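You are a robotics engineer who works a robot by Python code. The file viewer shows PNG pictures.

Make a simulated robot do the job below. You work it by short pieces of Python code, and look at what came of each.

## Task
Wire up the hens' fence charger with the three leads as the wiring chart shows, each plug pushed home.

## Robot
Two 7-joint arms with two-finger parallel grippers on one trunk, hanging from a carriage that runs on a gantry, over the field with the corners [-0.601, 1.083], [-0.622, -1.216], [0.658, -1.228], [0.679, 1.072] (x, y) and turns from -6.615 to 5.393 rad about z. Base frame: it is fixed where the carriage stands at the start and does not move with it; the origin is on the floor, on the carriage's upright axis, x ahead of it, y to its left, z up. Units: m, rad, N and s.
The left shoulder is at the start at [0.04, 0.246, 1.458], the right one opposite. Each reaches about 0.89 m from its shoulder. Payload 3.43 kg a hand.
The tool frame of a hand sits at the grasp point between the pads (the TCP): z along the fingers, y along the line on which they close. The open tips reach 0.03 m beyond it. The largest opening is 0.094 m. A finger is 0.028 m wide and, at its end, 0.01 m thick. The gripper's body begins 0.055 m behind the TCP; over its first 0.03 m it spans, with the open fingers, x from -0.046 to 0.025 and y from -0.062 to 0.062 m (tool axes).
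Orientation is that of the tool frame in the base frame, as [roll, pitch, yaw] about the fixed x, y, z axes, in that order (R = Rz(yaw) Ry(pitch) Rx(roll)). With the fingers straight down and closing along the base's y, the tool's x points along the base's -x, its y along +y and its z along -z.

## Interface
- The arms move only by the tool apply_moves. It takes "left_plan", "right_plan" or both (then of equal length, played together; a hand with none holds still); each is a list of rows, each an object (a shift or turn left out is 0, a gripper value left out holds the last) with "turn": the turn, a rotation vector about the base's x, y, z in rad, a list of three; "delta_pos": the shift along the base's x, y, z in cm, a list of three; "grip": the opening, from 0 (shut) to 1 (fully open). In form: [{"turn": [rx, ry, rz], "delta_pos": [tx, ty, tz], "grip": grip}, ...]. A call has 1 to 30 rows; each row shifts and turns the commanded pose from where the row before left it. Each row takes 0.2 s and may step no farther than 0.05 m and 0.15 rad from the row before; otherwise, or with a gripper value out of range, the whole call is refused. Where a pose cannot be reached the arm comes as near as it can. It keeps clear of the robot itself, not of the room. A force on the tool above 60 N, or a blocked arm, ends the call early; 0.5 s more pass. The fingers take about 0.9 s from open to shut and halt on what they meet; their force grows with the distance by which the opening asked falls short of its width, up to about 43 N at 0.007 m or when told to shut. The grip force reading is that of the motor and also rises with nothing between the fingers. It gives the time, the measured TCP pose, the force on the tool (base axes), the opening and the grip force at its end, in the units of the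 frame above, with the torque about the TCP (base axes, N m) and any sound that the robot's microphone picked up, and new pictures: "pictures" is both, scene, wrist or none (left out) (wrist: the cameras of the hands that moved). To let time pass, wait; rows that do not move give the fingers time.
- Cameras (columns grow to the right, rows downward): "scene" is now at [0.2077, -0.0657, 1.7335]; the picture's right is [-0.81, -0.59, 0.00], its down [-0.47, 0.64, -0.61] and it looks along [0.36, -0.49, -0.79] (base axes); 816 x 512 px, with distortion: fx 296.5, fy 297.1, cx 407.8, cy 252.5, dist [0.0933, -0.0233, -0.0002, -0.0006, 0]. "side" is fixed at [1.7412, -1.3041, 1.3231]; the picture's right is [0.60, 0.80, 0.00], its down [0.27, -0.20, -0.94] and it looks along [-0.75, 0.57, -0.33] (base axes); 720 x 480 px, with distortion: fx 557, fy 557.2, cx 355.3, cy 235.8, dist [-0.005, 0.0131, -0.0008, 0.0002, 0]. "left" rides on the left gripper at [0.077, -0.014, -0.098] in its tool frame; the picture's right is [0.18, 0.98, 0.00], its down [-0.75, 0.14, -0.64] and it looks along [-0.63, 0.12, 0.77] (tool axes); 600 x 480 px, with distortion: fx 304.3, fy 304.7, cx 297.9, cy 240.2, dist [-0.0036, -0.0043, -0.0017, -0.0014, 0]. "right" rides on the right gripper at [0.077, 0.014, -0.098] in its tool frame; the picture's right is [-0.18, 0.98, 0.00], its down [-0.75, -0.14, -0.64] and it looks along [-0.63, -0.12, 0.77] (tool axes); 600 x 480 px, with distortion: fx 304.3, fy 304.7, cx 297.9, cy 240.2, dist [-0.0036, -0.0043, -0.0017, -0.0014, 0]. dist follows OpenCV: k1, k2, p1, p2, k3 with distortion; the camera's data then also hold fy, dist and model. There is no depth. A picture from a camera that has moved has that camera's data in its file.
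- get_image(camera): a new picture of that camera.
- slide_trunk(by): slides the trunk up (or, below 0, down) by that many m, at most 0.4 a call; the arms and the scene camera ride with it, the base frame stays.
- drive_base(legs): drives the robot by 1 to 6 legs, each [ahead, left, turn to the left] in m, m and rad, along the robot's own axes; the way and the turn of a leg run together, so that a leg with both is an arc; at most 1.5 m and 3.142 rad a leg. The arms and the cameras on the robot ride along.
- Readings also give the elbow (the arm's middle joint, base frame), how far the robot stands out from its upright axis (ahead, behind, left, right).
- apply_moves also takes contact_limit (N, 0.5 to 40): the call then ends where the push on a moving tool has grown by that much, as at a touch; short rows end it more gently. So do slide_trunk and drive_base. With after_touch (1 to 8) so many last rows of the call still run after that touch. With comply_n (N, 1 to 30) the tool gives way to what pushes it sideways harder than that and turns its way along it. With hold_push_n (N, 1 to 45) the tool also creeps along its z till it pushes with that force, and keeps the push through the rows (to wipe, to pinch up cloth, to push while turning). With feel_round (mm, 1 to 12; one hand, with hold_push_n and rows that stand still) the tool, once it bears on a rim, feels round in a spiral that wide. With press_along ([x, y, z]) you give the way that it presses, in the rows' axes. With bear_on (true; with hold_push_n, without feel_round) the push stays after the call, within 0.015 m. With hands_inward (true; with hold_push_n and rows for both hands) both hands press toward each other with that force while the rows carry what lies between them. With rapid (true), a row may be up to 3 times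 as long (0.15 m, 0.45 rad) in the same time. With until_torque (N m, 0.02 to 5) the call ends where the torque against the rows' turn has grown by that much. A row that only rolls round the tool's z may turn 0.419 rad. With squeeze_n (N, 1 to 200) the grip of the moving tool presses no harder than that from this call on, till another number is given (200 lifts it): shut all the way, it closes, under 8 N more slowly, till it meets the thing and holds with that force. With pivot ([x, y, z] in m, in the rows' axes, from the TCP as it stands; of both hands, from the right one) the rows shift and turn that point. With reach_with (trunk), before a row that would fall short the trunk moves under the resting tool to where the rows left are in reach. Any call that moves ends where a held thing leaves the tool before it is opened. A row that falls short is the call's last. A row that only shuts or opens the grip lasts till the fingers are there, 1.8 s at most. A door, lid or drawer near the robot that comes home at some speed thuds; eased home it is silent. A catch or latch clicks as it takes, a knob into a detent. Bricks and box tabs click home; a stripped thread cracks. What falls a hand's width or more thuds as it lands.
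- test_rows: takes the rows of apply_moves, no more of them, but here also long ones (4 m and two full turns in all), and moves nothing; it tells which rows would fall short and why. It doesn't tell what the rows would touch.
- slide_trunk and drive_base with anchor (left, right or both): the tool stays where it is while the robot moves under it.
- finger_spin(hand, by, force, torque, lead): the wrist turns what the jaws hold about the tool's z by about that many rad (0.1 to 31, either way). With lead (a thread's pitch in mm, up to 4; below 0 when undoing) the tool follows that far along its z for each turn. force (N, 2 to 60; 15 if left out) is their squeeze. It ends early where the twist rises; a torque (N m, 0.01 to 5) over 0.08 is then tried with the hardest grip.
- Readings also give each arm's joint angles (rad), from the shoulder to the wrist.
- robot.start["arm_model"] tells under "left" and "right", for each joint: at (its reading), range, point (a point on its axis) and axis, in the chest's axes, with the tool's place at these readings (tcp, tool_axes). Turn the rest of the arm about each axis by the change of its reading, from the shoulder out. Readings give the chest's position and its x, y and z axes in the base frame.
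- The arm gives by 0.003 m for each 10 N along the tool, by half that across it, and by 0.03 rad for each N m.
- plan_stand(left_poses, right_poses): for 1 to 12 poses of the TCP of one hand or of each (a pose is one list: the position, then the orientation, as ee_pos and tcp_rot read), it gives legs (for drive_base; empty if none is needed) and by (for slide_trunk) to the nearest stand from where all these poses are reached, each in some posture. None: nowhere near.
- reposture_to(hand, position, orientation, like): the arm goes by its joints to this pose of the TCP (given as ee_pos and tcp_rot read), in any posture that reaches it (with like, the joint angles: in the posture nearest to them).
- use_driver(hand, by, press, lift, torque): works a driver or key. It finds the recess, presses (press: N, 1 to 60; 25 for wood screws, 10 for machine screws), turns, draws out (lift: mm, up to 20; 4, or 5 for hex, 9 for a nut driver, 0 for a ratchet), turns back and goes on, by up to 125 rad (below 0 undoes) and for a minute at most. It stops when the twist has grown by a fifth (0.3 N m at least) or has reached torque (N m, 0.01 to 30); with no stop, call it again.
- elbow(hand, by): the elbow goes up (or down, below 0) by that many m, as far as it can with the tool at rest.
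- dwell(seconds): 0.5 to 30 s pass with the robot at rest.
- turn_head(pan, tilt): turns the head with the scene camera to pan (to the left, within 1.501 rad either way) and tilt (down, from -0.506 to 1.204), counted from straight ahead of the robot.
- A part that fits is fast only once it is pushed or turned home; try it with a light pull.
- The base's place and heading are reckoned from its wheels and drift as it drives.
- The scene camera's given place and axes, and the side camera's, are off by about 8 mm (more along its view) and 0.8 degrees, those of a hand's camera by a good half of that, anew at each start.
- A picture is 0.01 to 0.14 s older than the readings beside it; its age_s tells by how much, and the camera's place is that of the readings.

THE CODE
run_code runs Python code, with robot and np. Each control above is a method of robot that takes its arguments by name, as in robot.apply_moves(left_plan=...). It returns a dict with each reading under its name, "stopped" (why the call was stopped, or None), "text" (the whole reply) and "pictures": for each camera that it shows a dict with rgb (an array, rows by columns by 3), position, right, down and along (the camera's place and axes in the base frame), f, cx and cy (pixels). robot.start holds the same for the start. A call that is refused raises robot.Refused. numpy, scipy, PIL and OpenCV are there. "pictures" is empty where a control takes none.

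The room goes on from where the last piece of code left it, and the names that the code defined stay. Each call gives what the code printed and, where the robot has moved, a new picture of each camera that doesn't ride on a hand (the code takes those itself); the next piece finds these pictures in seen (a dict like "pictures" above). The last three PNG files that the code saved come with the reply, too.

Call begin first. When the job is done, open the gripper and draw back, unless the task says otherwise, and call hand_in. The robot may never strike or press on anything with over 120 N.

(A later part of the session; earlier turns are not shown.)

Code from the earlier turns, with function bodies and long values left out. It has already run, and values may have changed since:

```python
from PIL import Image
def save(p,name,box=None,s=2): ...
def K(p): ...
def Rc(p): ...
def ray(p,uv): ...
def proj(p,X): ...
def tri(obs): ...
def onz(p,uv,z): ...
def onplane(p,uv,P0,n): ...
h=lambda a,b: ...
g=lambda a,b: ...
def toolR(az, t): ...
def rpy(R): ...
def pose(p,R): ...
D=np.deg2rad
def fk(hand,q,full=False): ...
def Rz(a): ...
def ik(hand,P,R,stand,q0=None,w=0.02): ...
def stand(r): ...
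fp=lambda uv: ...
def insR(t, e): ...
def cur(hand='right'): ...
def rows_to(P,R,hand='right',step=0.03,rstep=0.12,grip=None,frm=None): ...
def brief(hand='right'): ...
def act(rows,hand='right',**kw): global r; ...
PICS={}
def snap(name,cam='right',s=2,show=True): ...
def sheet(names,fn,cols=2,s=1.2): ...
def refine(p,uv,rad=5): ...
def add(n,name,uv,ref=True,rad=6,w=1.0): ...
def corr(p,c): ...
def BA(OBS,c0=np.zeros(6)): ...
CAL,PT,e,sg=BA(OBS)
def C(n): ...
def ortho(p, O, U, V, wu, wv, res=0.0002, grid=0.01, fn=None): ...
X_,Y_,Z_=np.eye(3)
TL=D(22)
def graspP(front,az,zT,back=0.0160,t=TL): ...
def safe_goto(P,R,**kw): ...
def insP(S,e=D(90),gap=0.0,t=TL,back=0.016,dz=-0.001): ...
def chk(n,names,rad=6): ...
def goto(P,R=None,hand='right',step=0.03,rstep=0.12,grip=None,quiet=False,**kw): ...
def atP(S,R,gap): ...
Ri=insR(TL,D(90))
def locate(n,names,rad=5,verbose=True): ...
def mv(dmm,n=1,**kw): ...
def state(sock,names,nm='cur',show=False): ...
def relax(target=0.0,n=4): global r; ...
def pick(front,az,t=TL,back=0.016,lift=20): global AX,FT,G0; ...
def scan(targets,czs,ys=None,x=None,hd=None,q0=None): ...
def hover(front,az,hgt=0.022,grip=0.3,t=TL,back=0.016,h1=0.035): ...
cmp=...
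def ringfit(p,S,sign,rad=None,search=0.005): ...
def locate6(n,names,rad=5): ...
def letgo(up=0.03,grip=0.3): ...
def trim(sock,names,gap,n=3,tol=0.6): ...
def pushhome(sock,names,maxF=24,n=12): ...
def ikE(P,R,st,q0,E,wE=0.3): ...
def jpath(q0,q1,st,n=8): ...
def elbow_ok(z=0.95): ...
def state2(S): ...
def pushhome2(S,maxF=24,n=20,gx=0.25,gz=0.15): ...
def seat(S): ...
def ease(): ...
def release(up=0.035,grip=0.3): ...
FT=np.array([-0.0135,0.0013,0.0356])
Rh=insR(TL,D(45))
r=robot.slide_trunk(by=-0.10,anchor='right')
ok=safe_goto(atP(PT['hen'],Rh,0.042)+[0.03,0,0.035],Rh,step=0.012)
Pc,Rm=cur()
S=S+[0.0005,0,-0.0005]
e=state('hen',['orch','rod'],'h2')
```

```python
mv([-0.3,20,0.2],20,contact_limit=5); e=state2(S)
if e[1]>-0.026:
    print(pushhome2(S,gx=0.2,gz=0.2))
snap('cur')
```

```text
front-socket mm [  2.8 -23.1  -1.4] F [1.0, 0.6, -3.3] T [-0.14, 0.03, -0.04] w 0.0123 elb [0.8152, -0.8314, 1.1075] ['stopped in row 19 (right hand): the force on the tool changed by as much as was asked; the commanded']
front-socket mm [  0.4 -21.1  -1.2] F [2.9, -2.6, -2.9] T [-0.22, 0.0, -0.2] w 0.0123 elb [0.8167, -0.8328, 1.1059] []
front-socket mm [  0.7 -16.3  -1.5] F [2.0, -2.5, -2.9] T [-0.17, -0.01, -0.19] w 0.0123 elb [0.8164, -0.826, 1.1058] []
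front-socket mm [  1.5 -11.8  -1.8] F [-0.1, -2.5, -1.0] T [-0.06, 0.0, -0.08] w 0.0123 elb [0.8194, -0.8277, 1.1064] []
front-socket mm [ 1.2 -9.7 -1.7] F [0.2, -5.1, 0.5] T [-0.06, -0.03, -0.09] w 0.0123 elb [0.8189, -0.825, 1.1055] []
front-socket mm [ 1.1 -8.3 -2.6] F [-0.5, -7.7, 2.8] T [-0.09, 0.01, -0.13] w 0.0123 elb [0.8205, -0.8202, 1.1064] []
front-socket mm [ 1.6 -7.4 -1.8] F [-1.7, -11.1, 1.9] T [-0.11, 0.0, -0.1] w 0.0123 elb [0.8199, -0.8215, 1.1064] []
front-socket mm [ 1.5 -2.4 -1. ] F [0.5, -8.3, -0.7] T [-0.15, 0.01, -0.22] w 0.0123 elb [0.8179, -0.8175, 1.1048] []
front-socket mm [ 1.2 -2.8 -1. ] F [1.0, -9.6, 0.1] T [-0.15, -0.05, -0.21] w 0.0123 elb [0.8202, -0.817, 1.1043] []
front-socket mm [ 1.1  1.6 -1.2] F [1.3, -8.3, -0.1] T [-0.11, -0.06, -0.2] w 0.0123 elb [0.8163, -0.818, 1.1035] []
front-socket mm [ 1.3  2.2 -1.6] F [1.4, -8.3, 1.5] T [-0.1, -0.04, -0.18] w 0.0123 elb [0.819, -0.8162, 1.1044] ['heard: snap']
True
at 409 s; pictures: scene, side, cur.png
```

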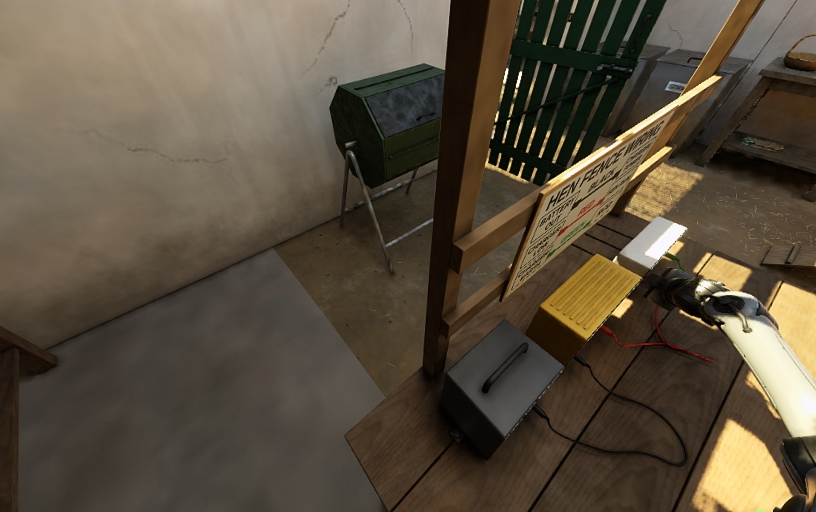

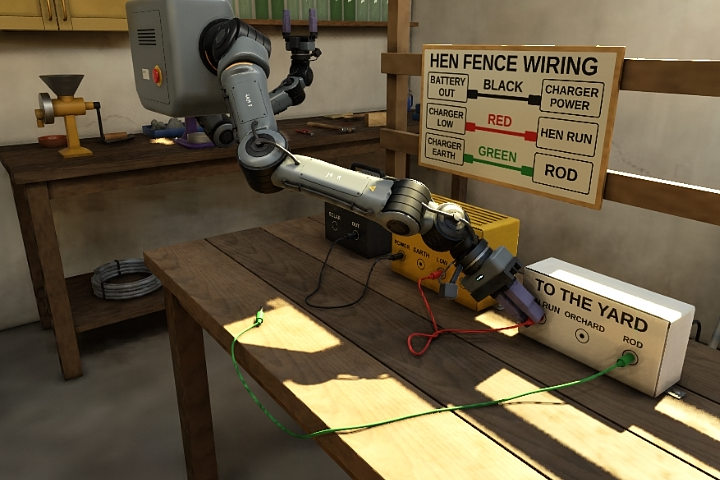

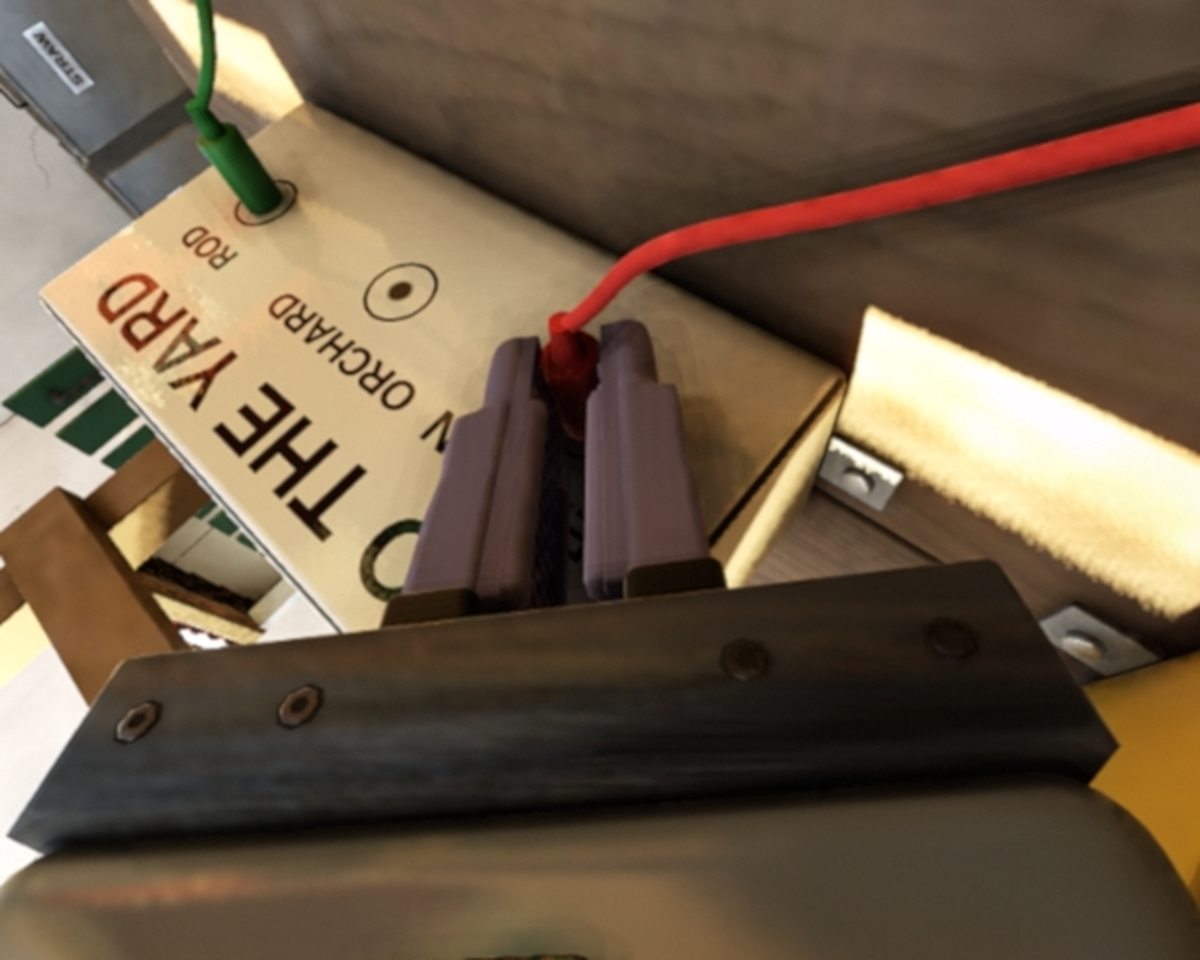

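```python
seat(S);ease();snap('q0',show=False)
act([{'grip':0.24}]);mv([0,-3,0],3);act([{'grip':0.0}],squeeze_n=12);act([{'grip':0.0},{},{}],squeeze_n=200);state2(S)
snap('q1',show=False)
for i in range(6):
    mv([0,1.5,0],3,contact_limit=10); state2(S)
    if r['right_force'][1]<-16: break
snap('q2',show=False)
ease();release()
snap('cur');cmp('q1','q2',gain=1.3)
```

```text
front-socket mm [ 1.2  2.4 -1.5] F [0.6, -11.9, 0.5] T [-0.15, -0.01, -0.22] w 0.0123 elb [0.819, -0.8162, 1.1044] []
front-socket mm [ 1.2  2.4 -1.6] F [0.3, -13.6, 0.9] T [-0.16, -0.01, -0.21] w 0.0123 elb [0.8224, -0.8172, 1.1043] []
front-socket mm [ 1.2  2.3 -1.5] F [-0.3, -14.9, 1.6] T [-0.12, -0.01, -0.23] w 0.0123 elb [0.8224, -0.8172, 1.1043] []
front-socket mm [ 1.1  2.4 -1.5] F [-0.1, -17.3, 2.6] T [-0.11, -0.02, -0.23] w 0.0123 elb [0.8189, -0.8165, 1.1059] []
eased [-1.0, -2.7, -2.7] [1.2357, -0.5631, 0.8887]
front-socket mm [ 1.5  2.3 -1.7] F [-0.1, 0.6, 0.1] T [0.03, 0.01, -0.02] w 0.0126 elb [0.8191, -0.818, 1.1051] []
front-socket mm [ 1.5  2.2 -1.7] F [0.5, -2.1, -0.6] T [0.0, 0.03, -0.03] w 0.0126 elb [0.8191, -0.818, 1.1051] []
front-socket mm [ 1.5  2.2 -1.7] F [0.8, -6.0, 1.7] T [-0.01, -0.01, -0.1] w 0.0126 elb [0.8191, -0.818, 1.1051] []
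front-socket mm [ 1.5  2.2 -1.6] F [-0.7, -7.2, 0.9] T [0.01, -0.05, -0.1] w 0.0126 elb [0.8185, -0.8189, 1.105] []
front-socket mm [ 1.4  2.3 -1.6] F [0.4, -8.5, 0.7] T [-0.01, -0.01, -0.11] w 0.0126 elb [0.8212, -0.8178, 1.1037] []
front-socket mm [ 1.4  2.2 -1.7] F [-1.3, -11.6, 3.0] T [-0.01, -0.02, -0.12] w 0.0126 elb [0.8212, -0.8178, 1.1037] []
front-socket mm [ 1.4  2.2 -1.6] F [-1.7, -14.3, 2.4] T [-0.03, -0.07, -0.14] w 0.0126 elb [0.8193, -0.8158, 1.1062] []
eased [2.6, -2.6, -2.1] [1.2358, -0.5631, 0.8888]
[0.3, -0.8, -0.6]
t 437.5 P [1.2125, -0.5787, 0.9125] rot [-2.311, 0.265, -1.285] F [0.1, -0.2, 0.1] w 0.0284 gf 0.0 q [-0.632, 0.73, 1.014, 1.257, -0.506, -0.456, -0.154] elb [0.8038, -0.85, 1.1013] cz 1.3021 ["right joints allow a turn about the tool's z of: [6.283, -3.491]"]
   err 0.0027 0.002
at 438 s; pictures: scene, side, cur.png, cmp.png
```

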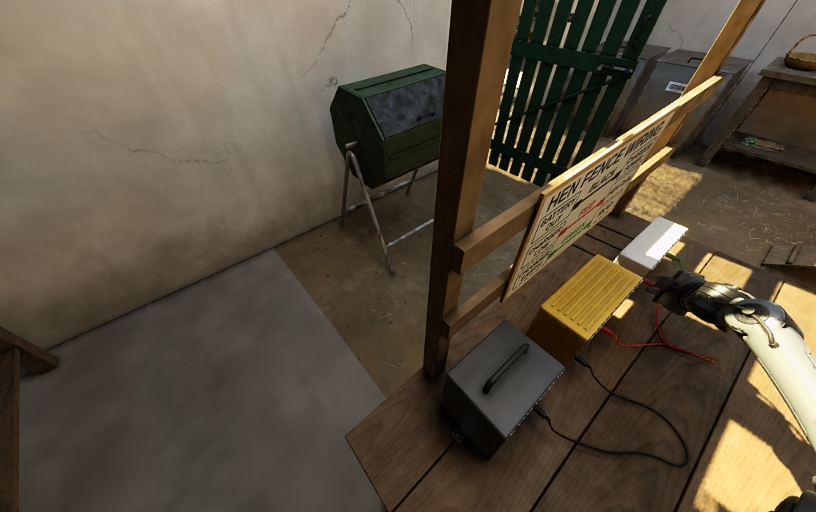

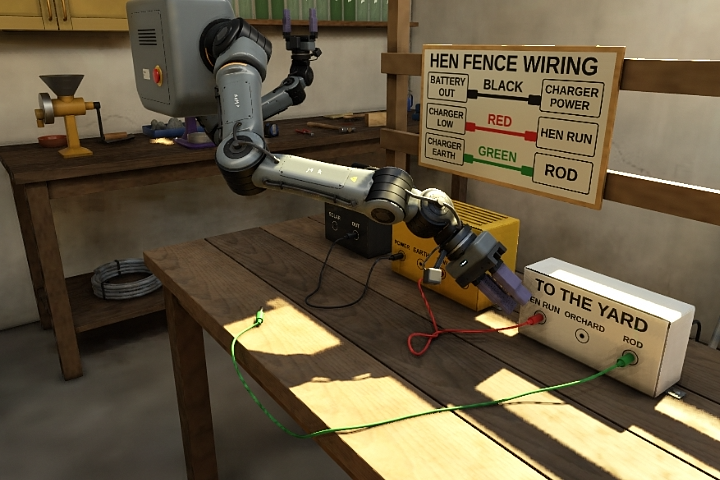

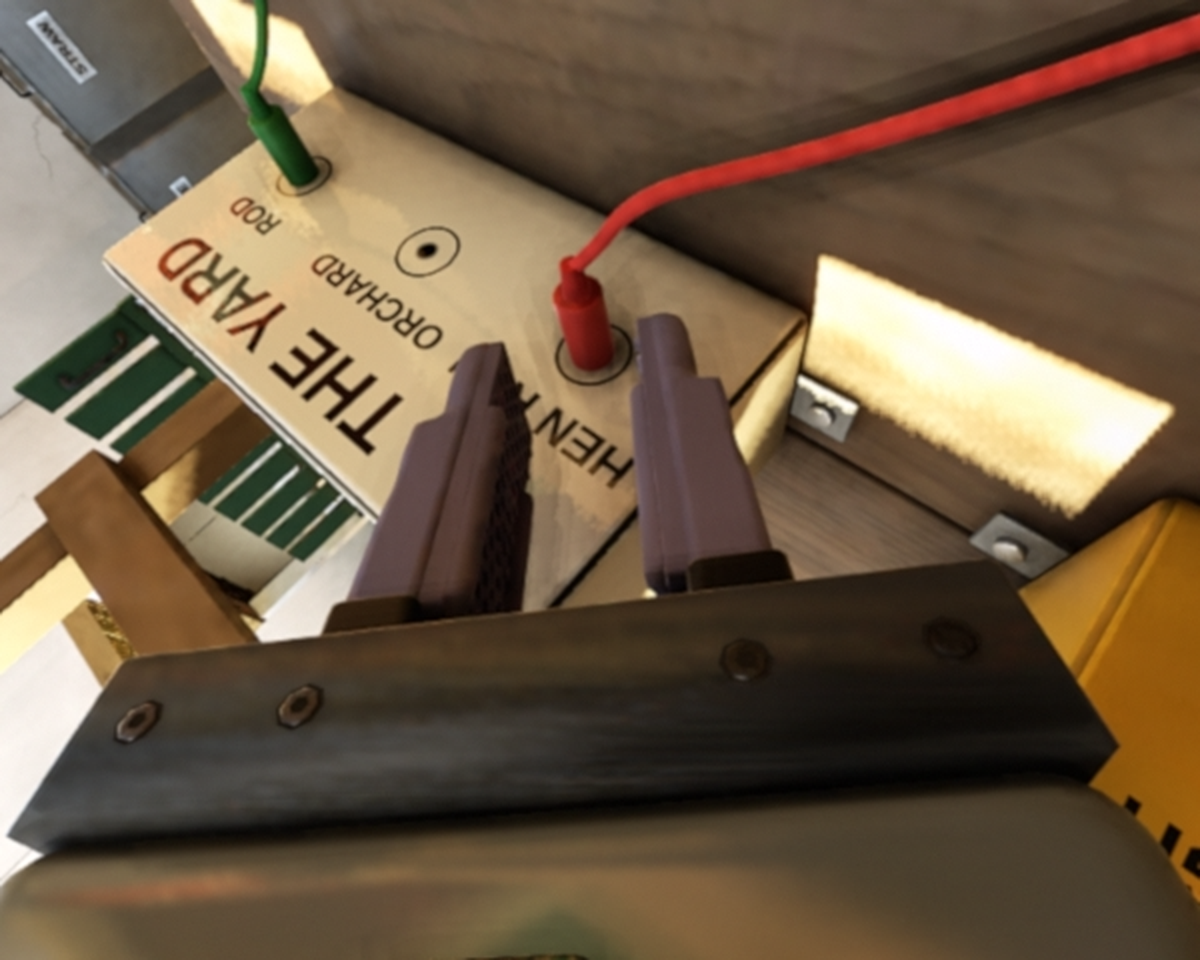

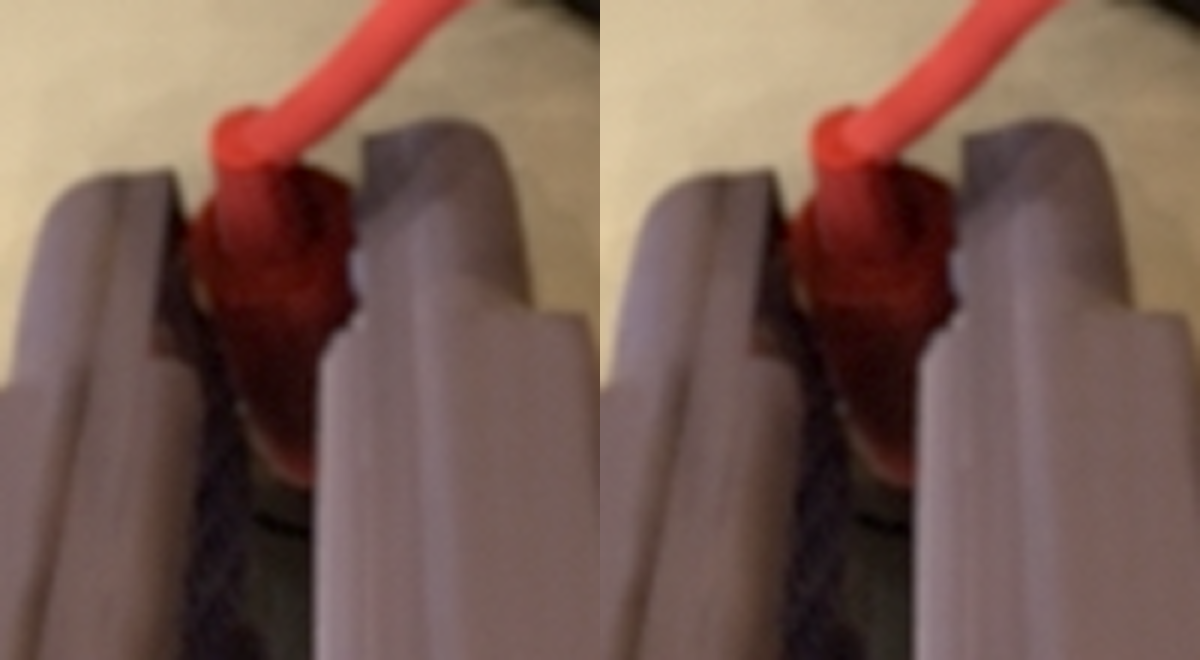

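```python
ok=safe_goto([1.18,-0.66,0.98],insR(TL,D(48)),step=0.015,quiet=True)
r=robot.slide_trunk(by=0.155,anchor='right'); brief()
ok=ok and safe_goto([1.00,-0.82,0.98],insR(D(10),D(80)),grip=1.0,quiet=True)
if ok: ok=safe_goto([0.88,-0.875,0.93],toolR(D(100),D(0)),quiet=True); snap('v1',show=False)
if ok: ok=safe_goto([0.865,-0.875,0.93],toolR(D(135),D(0))); snap('v2')
a=np.hstack([ortho(C('v1'),[0.88,-0.885,0.8265],X_,Y_,0.12,0.12),ortho(C('v2'),[0.88,-0.885,0.8265],X_,Y_,0.12,0.12)]);Image.fromarray(a).save('a.png')
```

```text
t 442.7 P [1.1798, -0.6595, 0.9792] rot [-2.376, 0.288, -1.306] F [-0.1, 0.1, 1.0] w 0.0284 gf 0.0 q [-0.651, 0.571, 1.03, 1.164, -0.48, -0.29, -0.284] elb [0.7633, -0.8762, 1.2341] cz 1.4555 []
t 448.0 P [0.8649, -0.876, 0.9321] rot [3.141, 0.007, -0.788] F [0.0, 0.6, 0.4] w 0.0938 gf 0.1 q [-1.066, 0.126, 1.096, 1.702, -1.241, -0.541, -0.503] elb [0.6276, -1.0082, 1.2848] cz 1.4553 ["right joints allow a turn about the tool's z of: [3.665, -2.443]"]
   err 0.0023 0.007
at 448 s; pictures: scene, side, v2.png, a.png
```

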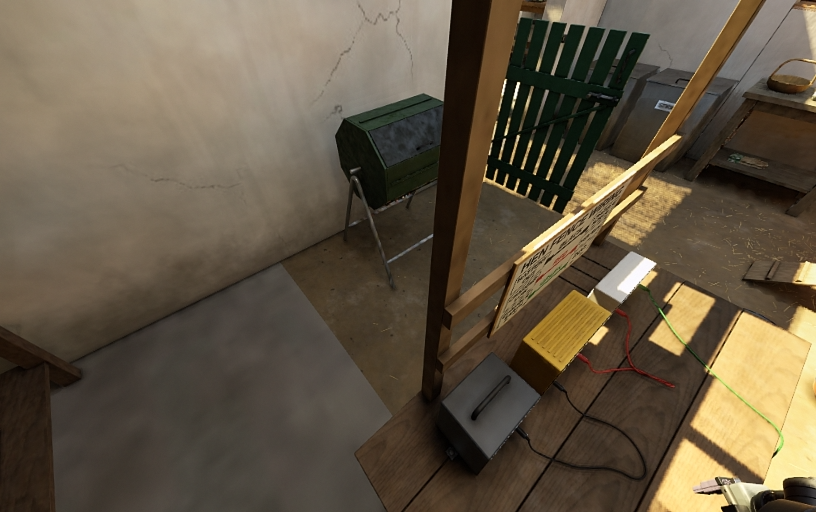

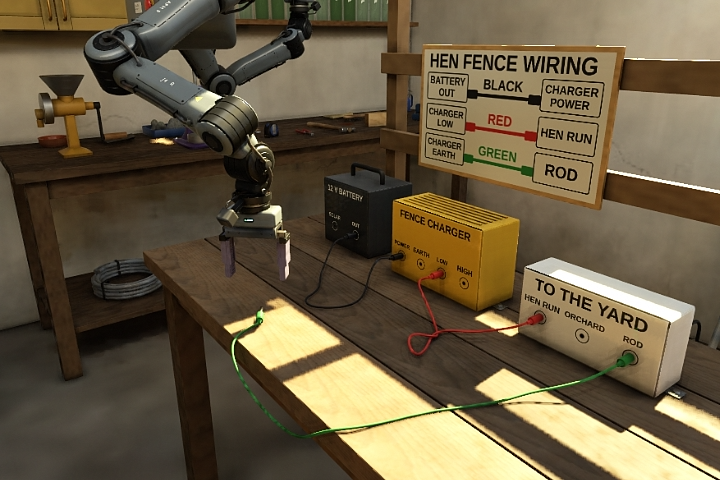

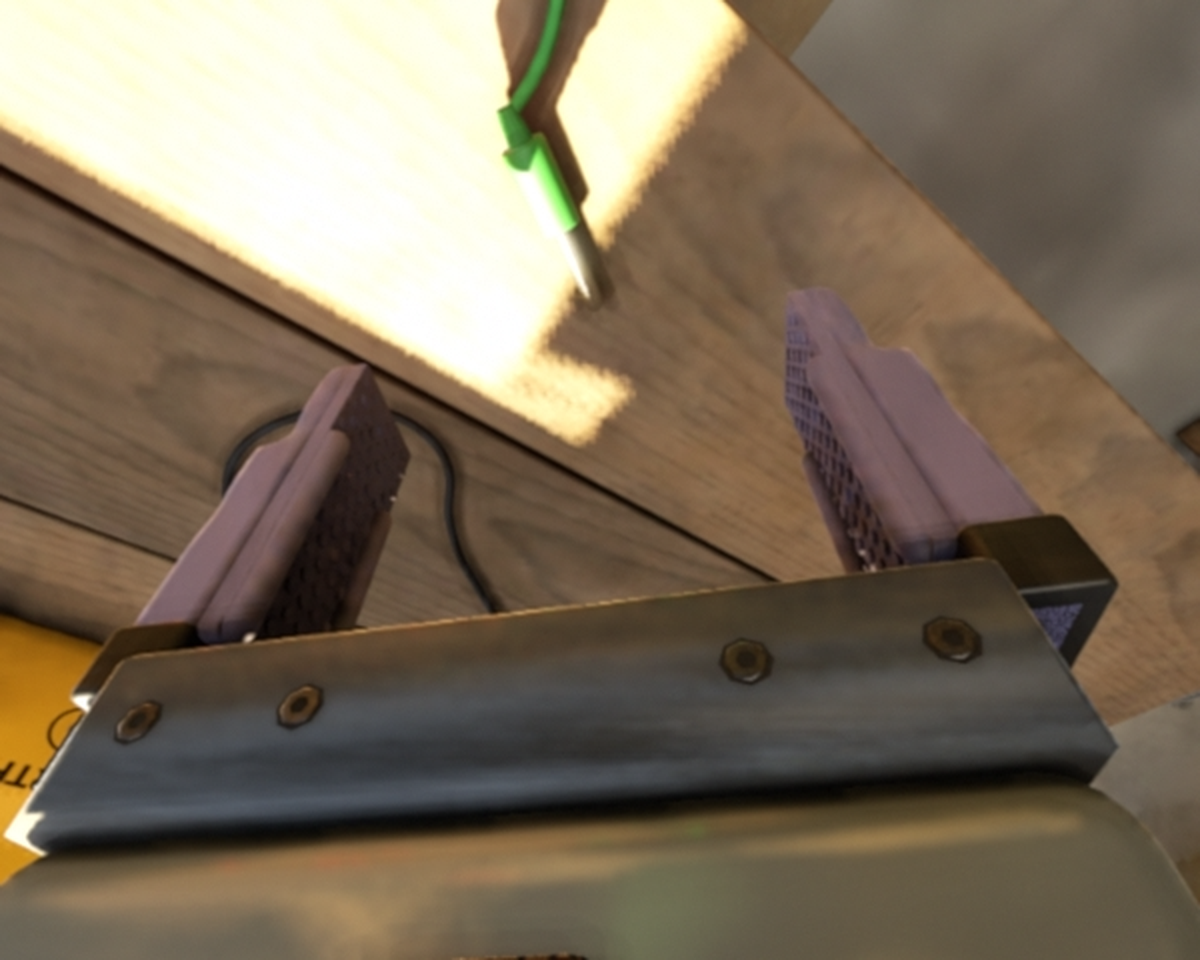

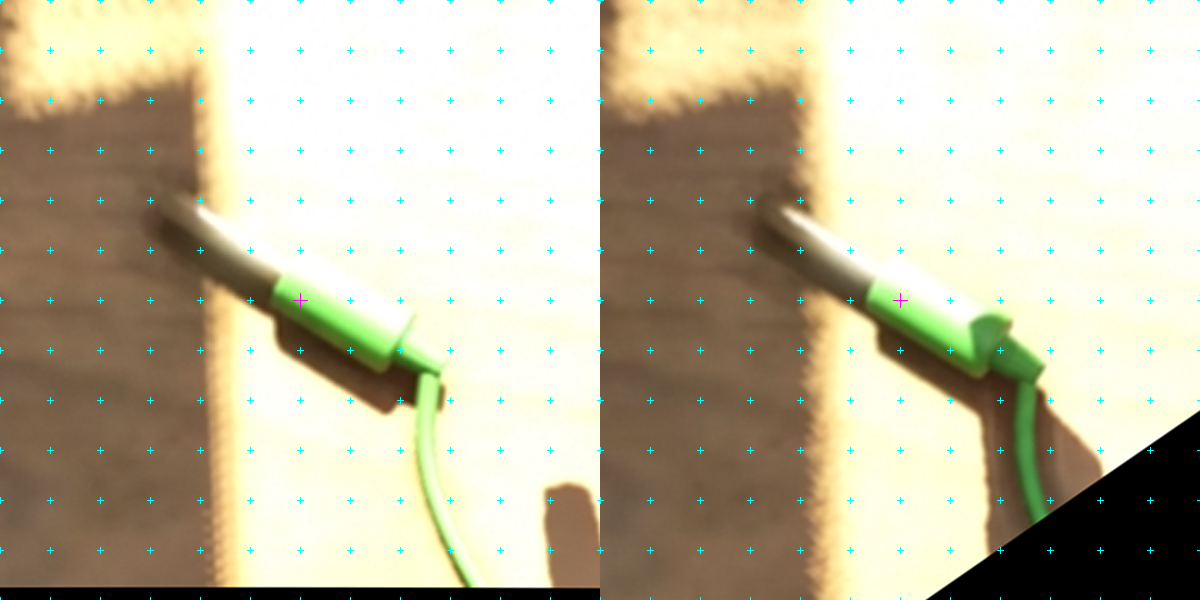

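```python
F,AZ=[0.8765,-0.8797],D(148)
hover(F,AZ)
```

```text
t 450.1 P [0.8986, -0.8951, 0.8754] rot [-3.141, 0.381, -0.556] F [-0.4, -0.1, 0.1] w 0.0282 gf 0.1 q [-0.939, 0.499, 0.956, 0.913, -1.358, -0.082, -1.023] elb [0.7382, -0.9435, 1.2731] cz 1.4553 ["right joints allow a turn about the tool's z of: [4.014, -2.269]"]
   err 0.0014 0.004
at 450 s; pictures: scene, side, hv.png
```

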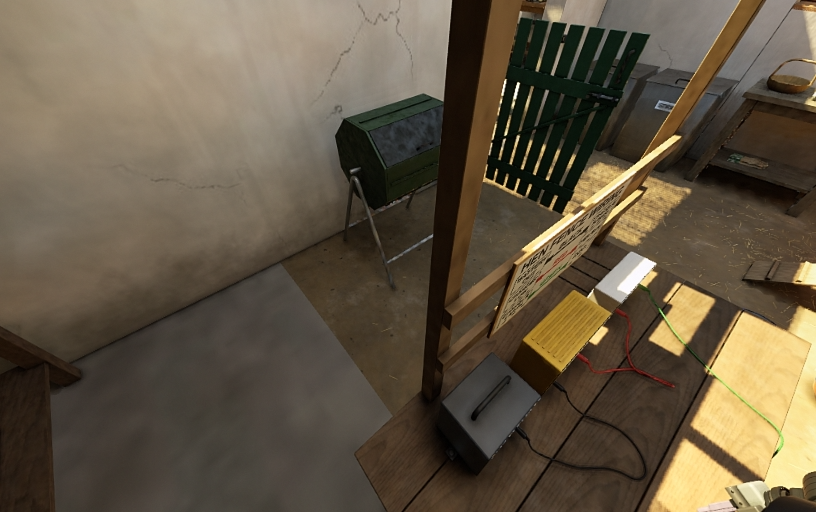

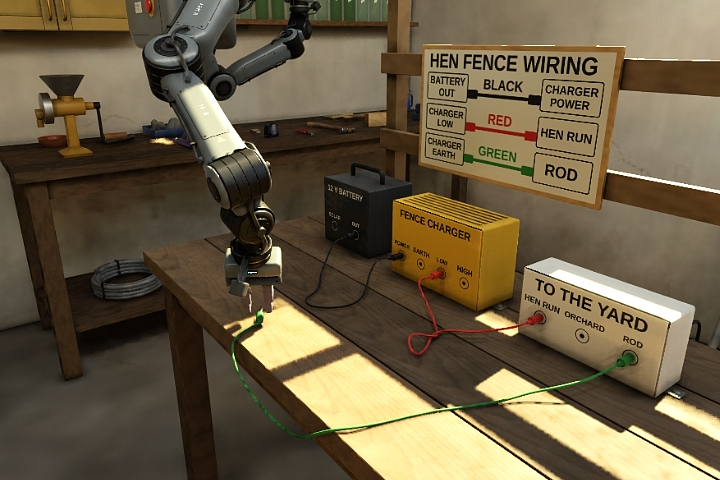

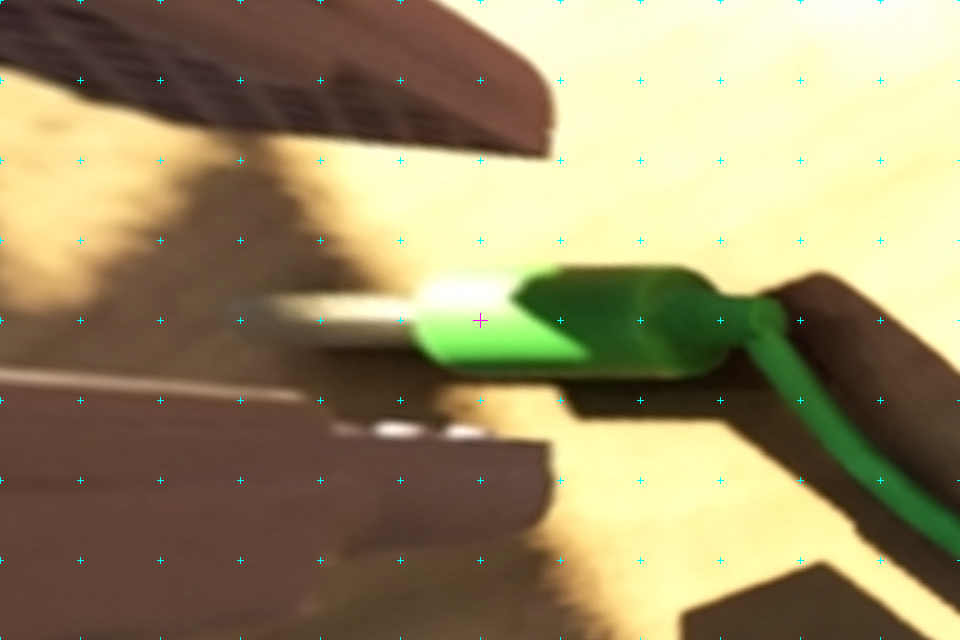

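```python
F=[0.8757,-0.8792]
if pick(F,AZ,lift=30):
    save(PICS['g1'],'g1.png');cmp('ref1','g1',gain=1.3)
```

```text
t 453.1 P [0.8992, -0.8919, 0.8539] rot [-3.141, 0.386, -0.561] F [-0.3, 0.4, 0.6] w 0.0282 gf 0.1 q [-0.878, 0.536, 0.892, 0.787, -1.319, -0.052, -1.079] elb [0.7505, -0.9286, 1.2619] cz 1.4552 ["right joints allow a turn about the tool's z of: [4.189, -2.443]", "stopped in row 9 (right hand): the force on the tool changed by as much as was asked; the commanded pose now lies on the row's line, as far along as the tool got"]
t 456.0 P [0.8992, -0.8922, 0.8539] rot [-3.141, 0.386, -0.561] F [-0.6, -0.5, 0.5] w 0.0123 gf 40.4 q [-0.878, 0.536, 0.892, 0.785, -1.319, -0.052, -1.079] elb [0.7505, -0.9286, 1.2619] cz 1.4552 ["right joints allow a turn about the tool's z of: [4.189, -2.443]"]
FT [-0.0149  0.      0.0346]
t 457.2 P [0.8992, -0.892, 0.883] rot [-3.141, 0.386, -0.564] F [0.4, -0.6, 0.8] w 0.0123 gf 39.8 q [-0.962, 0.494, 0.965, 0.949, -1.368, -0.068, -0.993] elb [0.7398, -0.9499, 1.2773] cz 1.4552 ["right joints allow a turn about the tool's z of: [4.014, -2.269]"]
at 457 s; pictures: scene, side, g1.png, cmp.png
```

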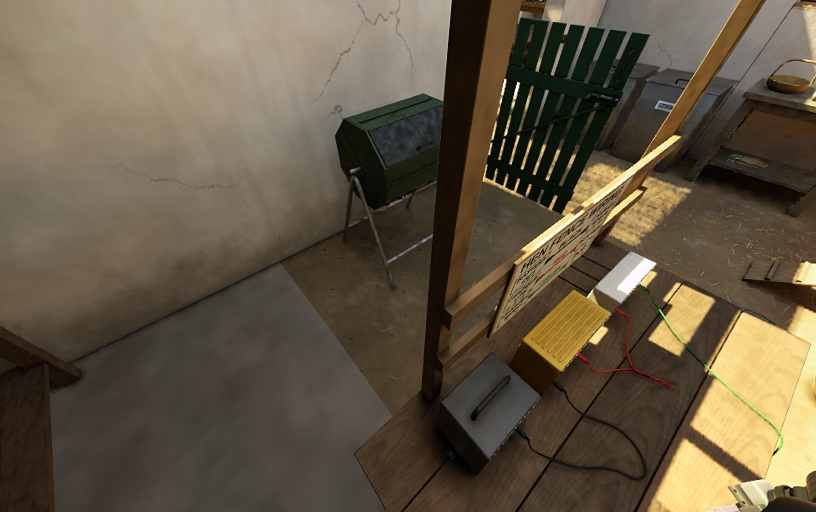

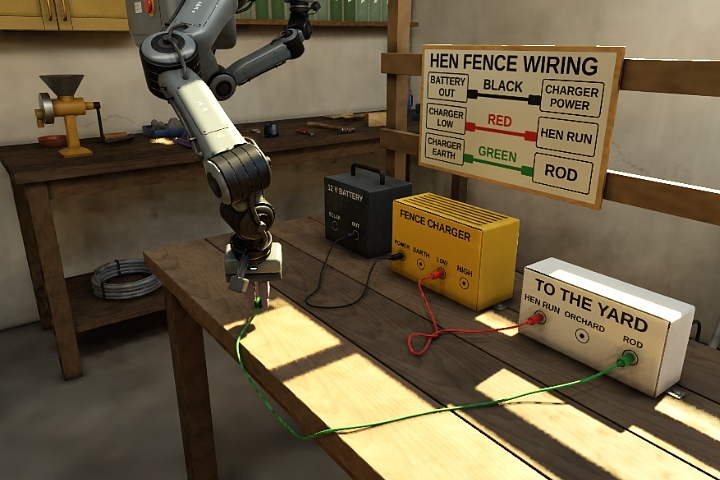

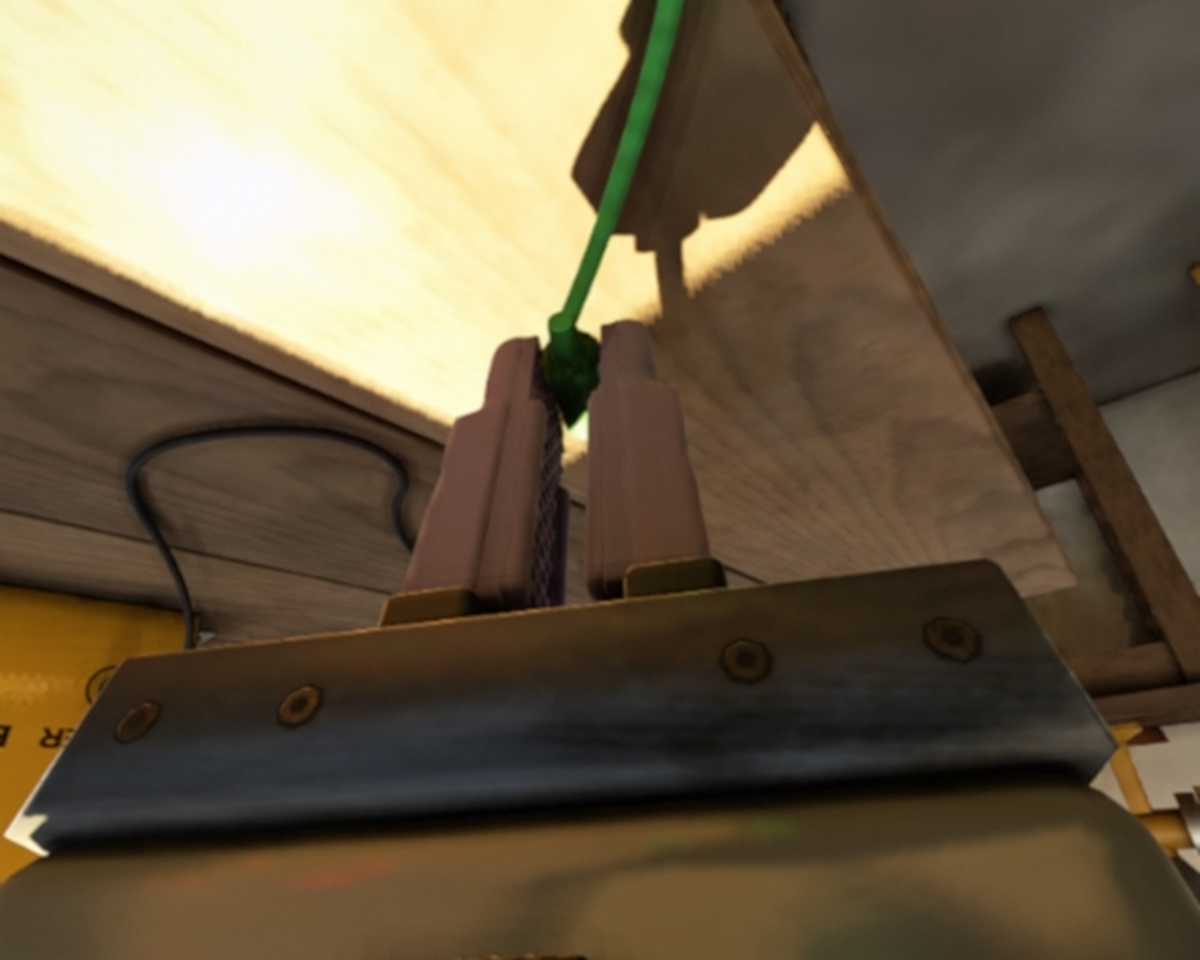

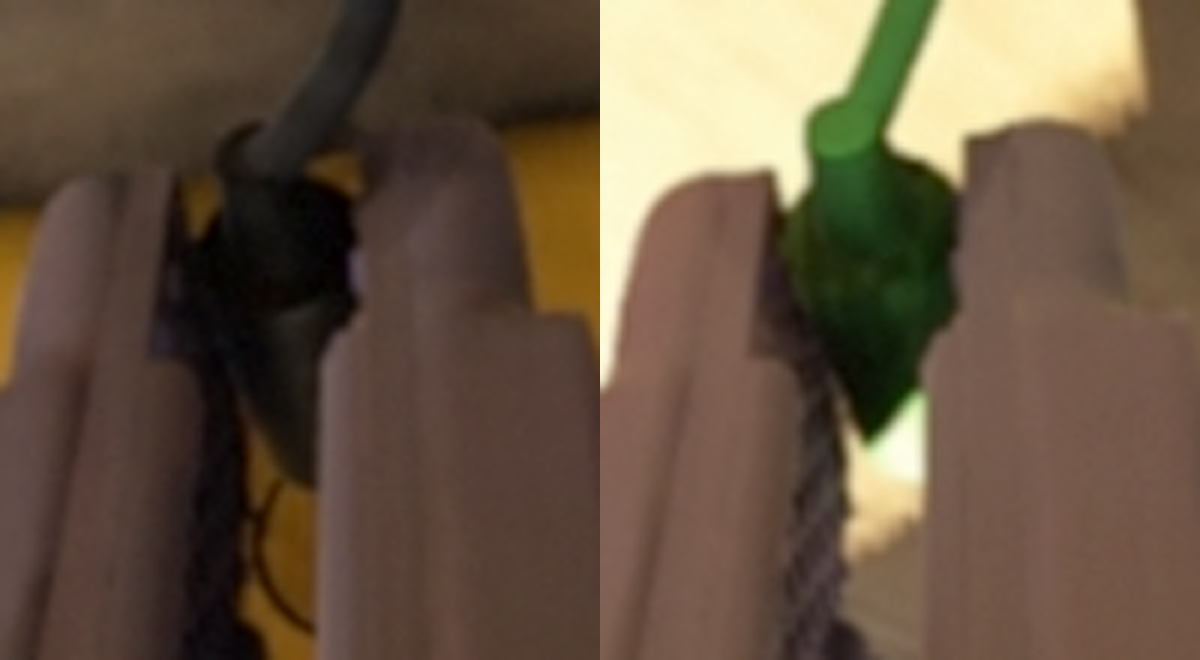

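```python
FT=np.array([-0.0135,0.0013,0.0356]);BIAS=np.array([0,0,-0.0014])
ok=safe_goto([0.93,-0.78,0.93],toolR(D(115),TL),step=0.012,quiet=True)
if ok: ok=safe_goto([0.953,-0.67,0.93],Ri,step=0.012,quiet=True)
if ok:
    r=robot.slide_trunk(by=-0.04,anchor='right')
    ok=safe_goto(atP(PT['earth'],Ri,0.045)+[0,0,0.0],Ri,step=0.01,contact_limit=5)
NB=['power','low','high']
e=state('earth',NB,show=True)
print(robot.test_rows(right_plan=[{'delta_pos':[0,1,0]}]*6)['text'])
```

```text
t 466.8 P [0.9538, -0.6068, 0.8959] rot [3.137, 0.388, -1.57] F [-0.7, 0.1, 0.0] w 0.0123 gf 40.5 q [-0.677, 0.492, 0.96, 1.484, -1.185, -0.407, 0.457] elb [0.7411, -0.8907, 1.1816] cz 1.4169 ["right joints allow a turn about the tool's z of: [2.618, -3.84]"]
   err 0.0019 0.006
front-socket mm [  0.2 -45.4  -1.2] F [-0.7, 0.1, 0.0] T [0.01, 0.01, 0.0] w 0.0123 P [0.9538, -0.6068, 0.8959] shift [-1.   0.4 -0.4 -0.1  3.8 -1.2] ['power', 'high'] maxres 0.09 []
every row is in reach
at 467 s; pictures: scene, side, cur.png
```

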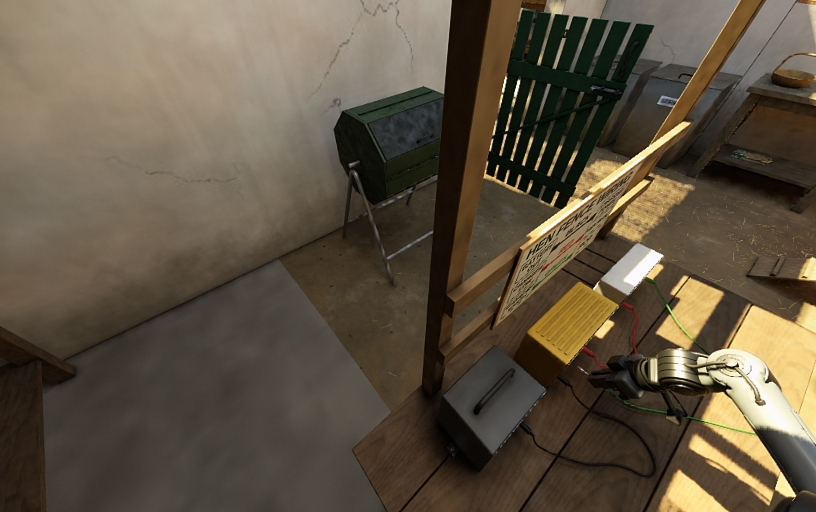

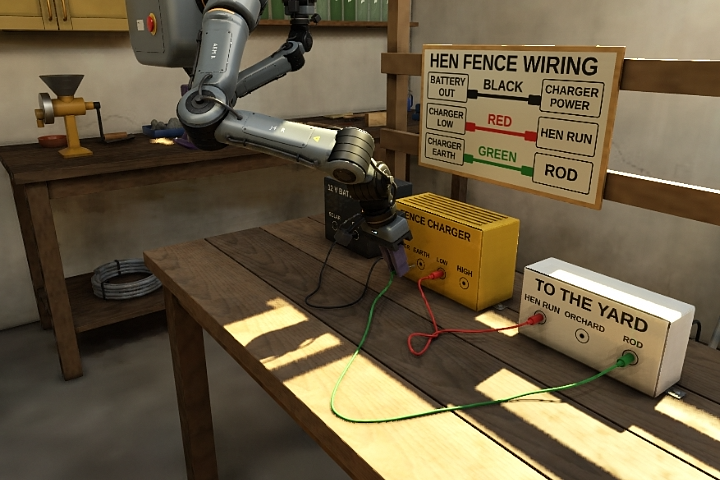

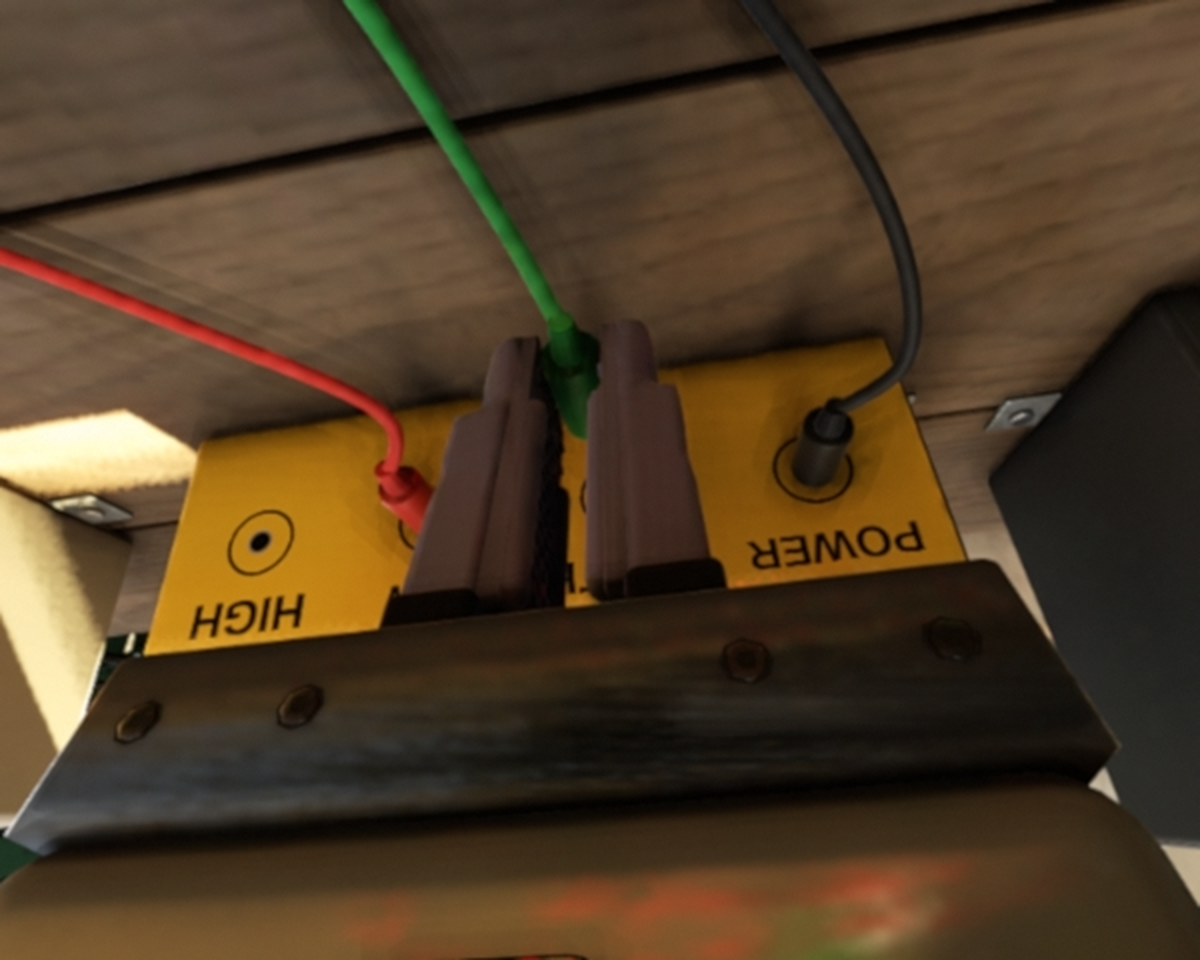

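```python
NB=['power','high']
mv([0,9,0],4);e=state('earth',NB)
dd=(BIAS-e)*1000;dd[1]=0
if np.abs(dd).max()>0.7: mv(dd*0.8,2);e=state('earth',NB)
Pc,Rm=cur();S=Pc+Rm@FT-e
mv([0,20,0],20,contact_limit=5); e=state2(S);state('earth',NB)
if e[1]>-0.026:
    print(pushhome2(S,gx=0.15,gz=0.2))
state('earth',NB,show=True)
```

```text
front-socket mm [ -0.  -37.5  -1.2] F [-0.5, 0.7, -0.4] T [0.0, -0.03, -0.02] w 0.0123 P [0.9546, -0.5993, 0.8949] shift [-0.  -0.1 -1.5 -0.4  2.4 -1.1] ['power', 'high'] maxres 0.06 []
front-socket mm [ -1.7 -18.5   0.4] F [-1.1, -2.1, -1.3] T [-0.15, 0.02, 0.01] w 0.0123 elb [0.7502, -0.8735, 1.1777] []
front-socket mm [ -1.  -18.1  -1.8] F [-1.1, -2.1, -1.3] T [-0.15, 0.02, 0.01] w 0.0123 P [0.953, -0.5802, 0.8966] shift [-0.7 -0.5  0.7  0.1  2.3 -1.4] ['power', 'high'] maxres 0.05 []
front-socket mm [ -2.  -14.2   0.8] F [-1.8, -2.9, 0.0] T [-0.11, 0.07, 0.12] w 0.0123 elb [0.752, -0.8743, 1.1779] []
front-socket mm [ -1.  -11.7   1. ] F [-1.6, -4.4, 0.5] T [-0.05, 0.06, 0.14] w 0.0123 elb [0.7533, -0.8694, 1.1779] []
front-socket mm [ -2.  -10.3   1.7] F [-2.4, -9.0, 2.1] T [-0.06, 0.1, 0.13] w 0.0123 elb [0.7523, -0.8687, 1.1789] []
front-socket mm [-0.7 -9.4  0.4] F [-2.0, -10.5, 1.0] T [-0.25, 0.05, 0.03] w 0.0123 elb [0.7515, -0.8681, 1.1798] []
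front-socket mm [-1.  -5.6 -0. ] F [-0.9, -10.0, 1.7] T [-0.09, 0.07, 0.05] w 0.0123 elb [0.7549, -0.864, 1.1776] []
front-socket mm [-0.6 -3.4  0.3] F [-0.4, -9.4, 0.6] T [-0.22, 0.02, -0.02] w 0.0123 elb [0.7555, -0.8649, 1.1769] []
front-socket mm [-1.7 -2.4 -0.5] F [-1.4, -9.7, 1.8] T [-0.12, 0.0, 0.01] w 0.0123 elb [0.7552, -0.8643, 1.1766] []
front-socket mm [-0.2  2.3  0.2] F [-1.4, -9.2, 2.4] T [-0.11, 0.06, 0.04] w 0.0123 elb [0.7588, -0.8615, 1.1764] ['heard: snap']
True
front-socket mm [ 0.4  1.1 -1.6] F [-1.4, -9.2, 2.4] T [-0.11, 0.06, 0.04] w 0.0123 P [0.9544, -0.5593, 0.8965] shift [-0.6  1.1  0.3  0.2  2.4 -1.2] ['power', 'high'] maxres 0.04 ['heard: snap']
at 481 s; pictures: scene, side, cur.png
```

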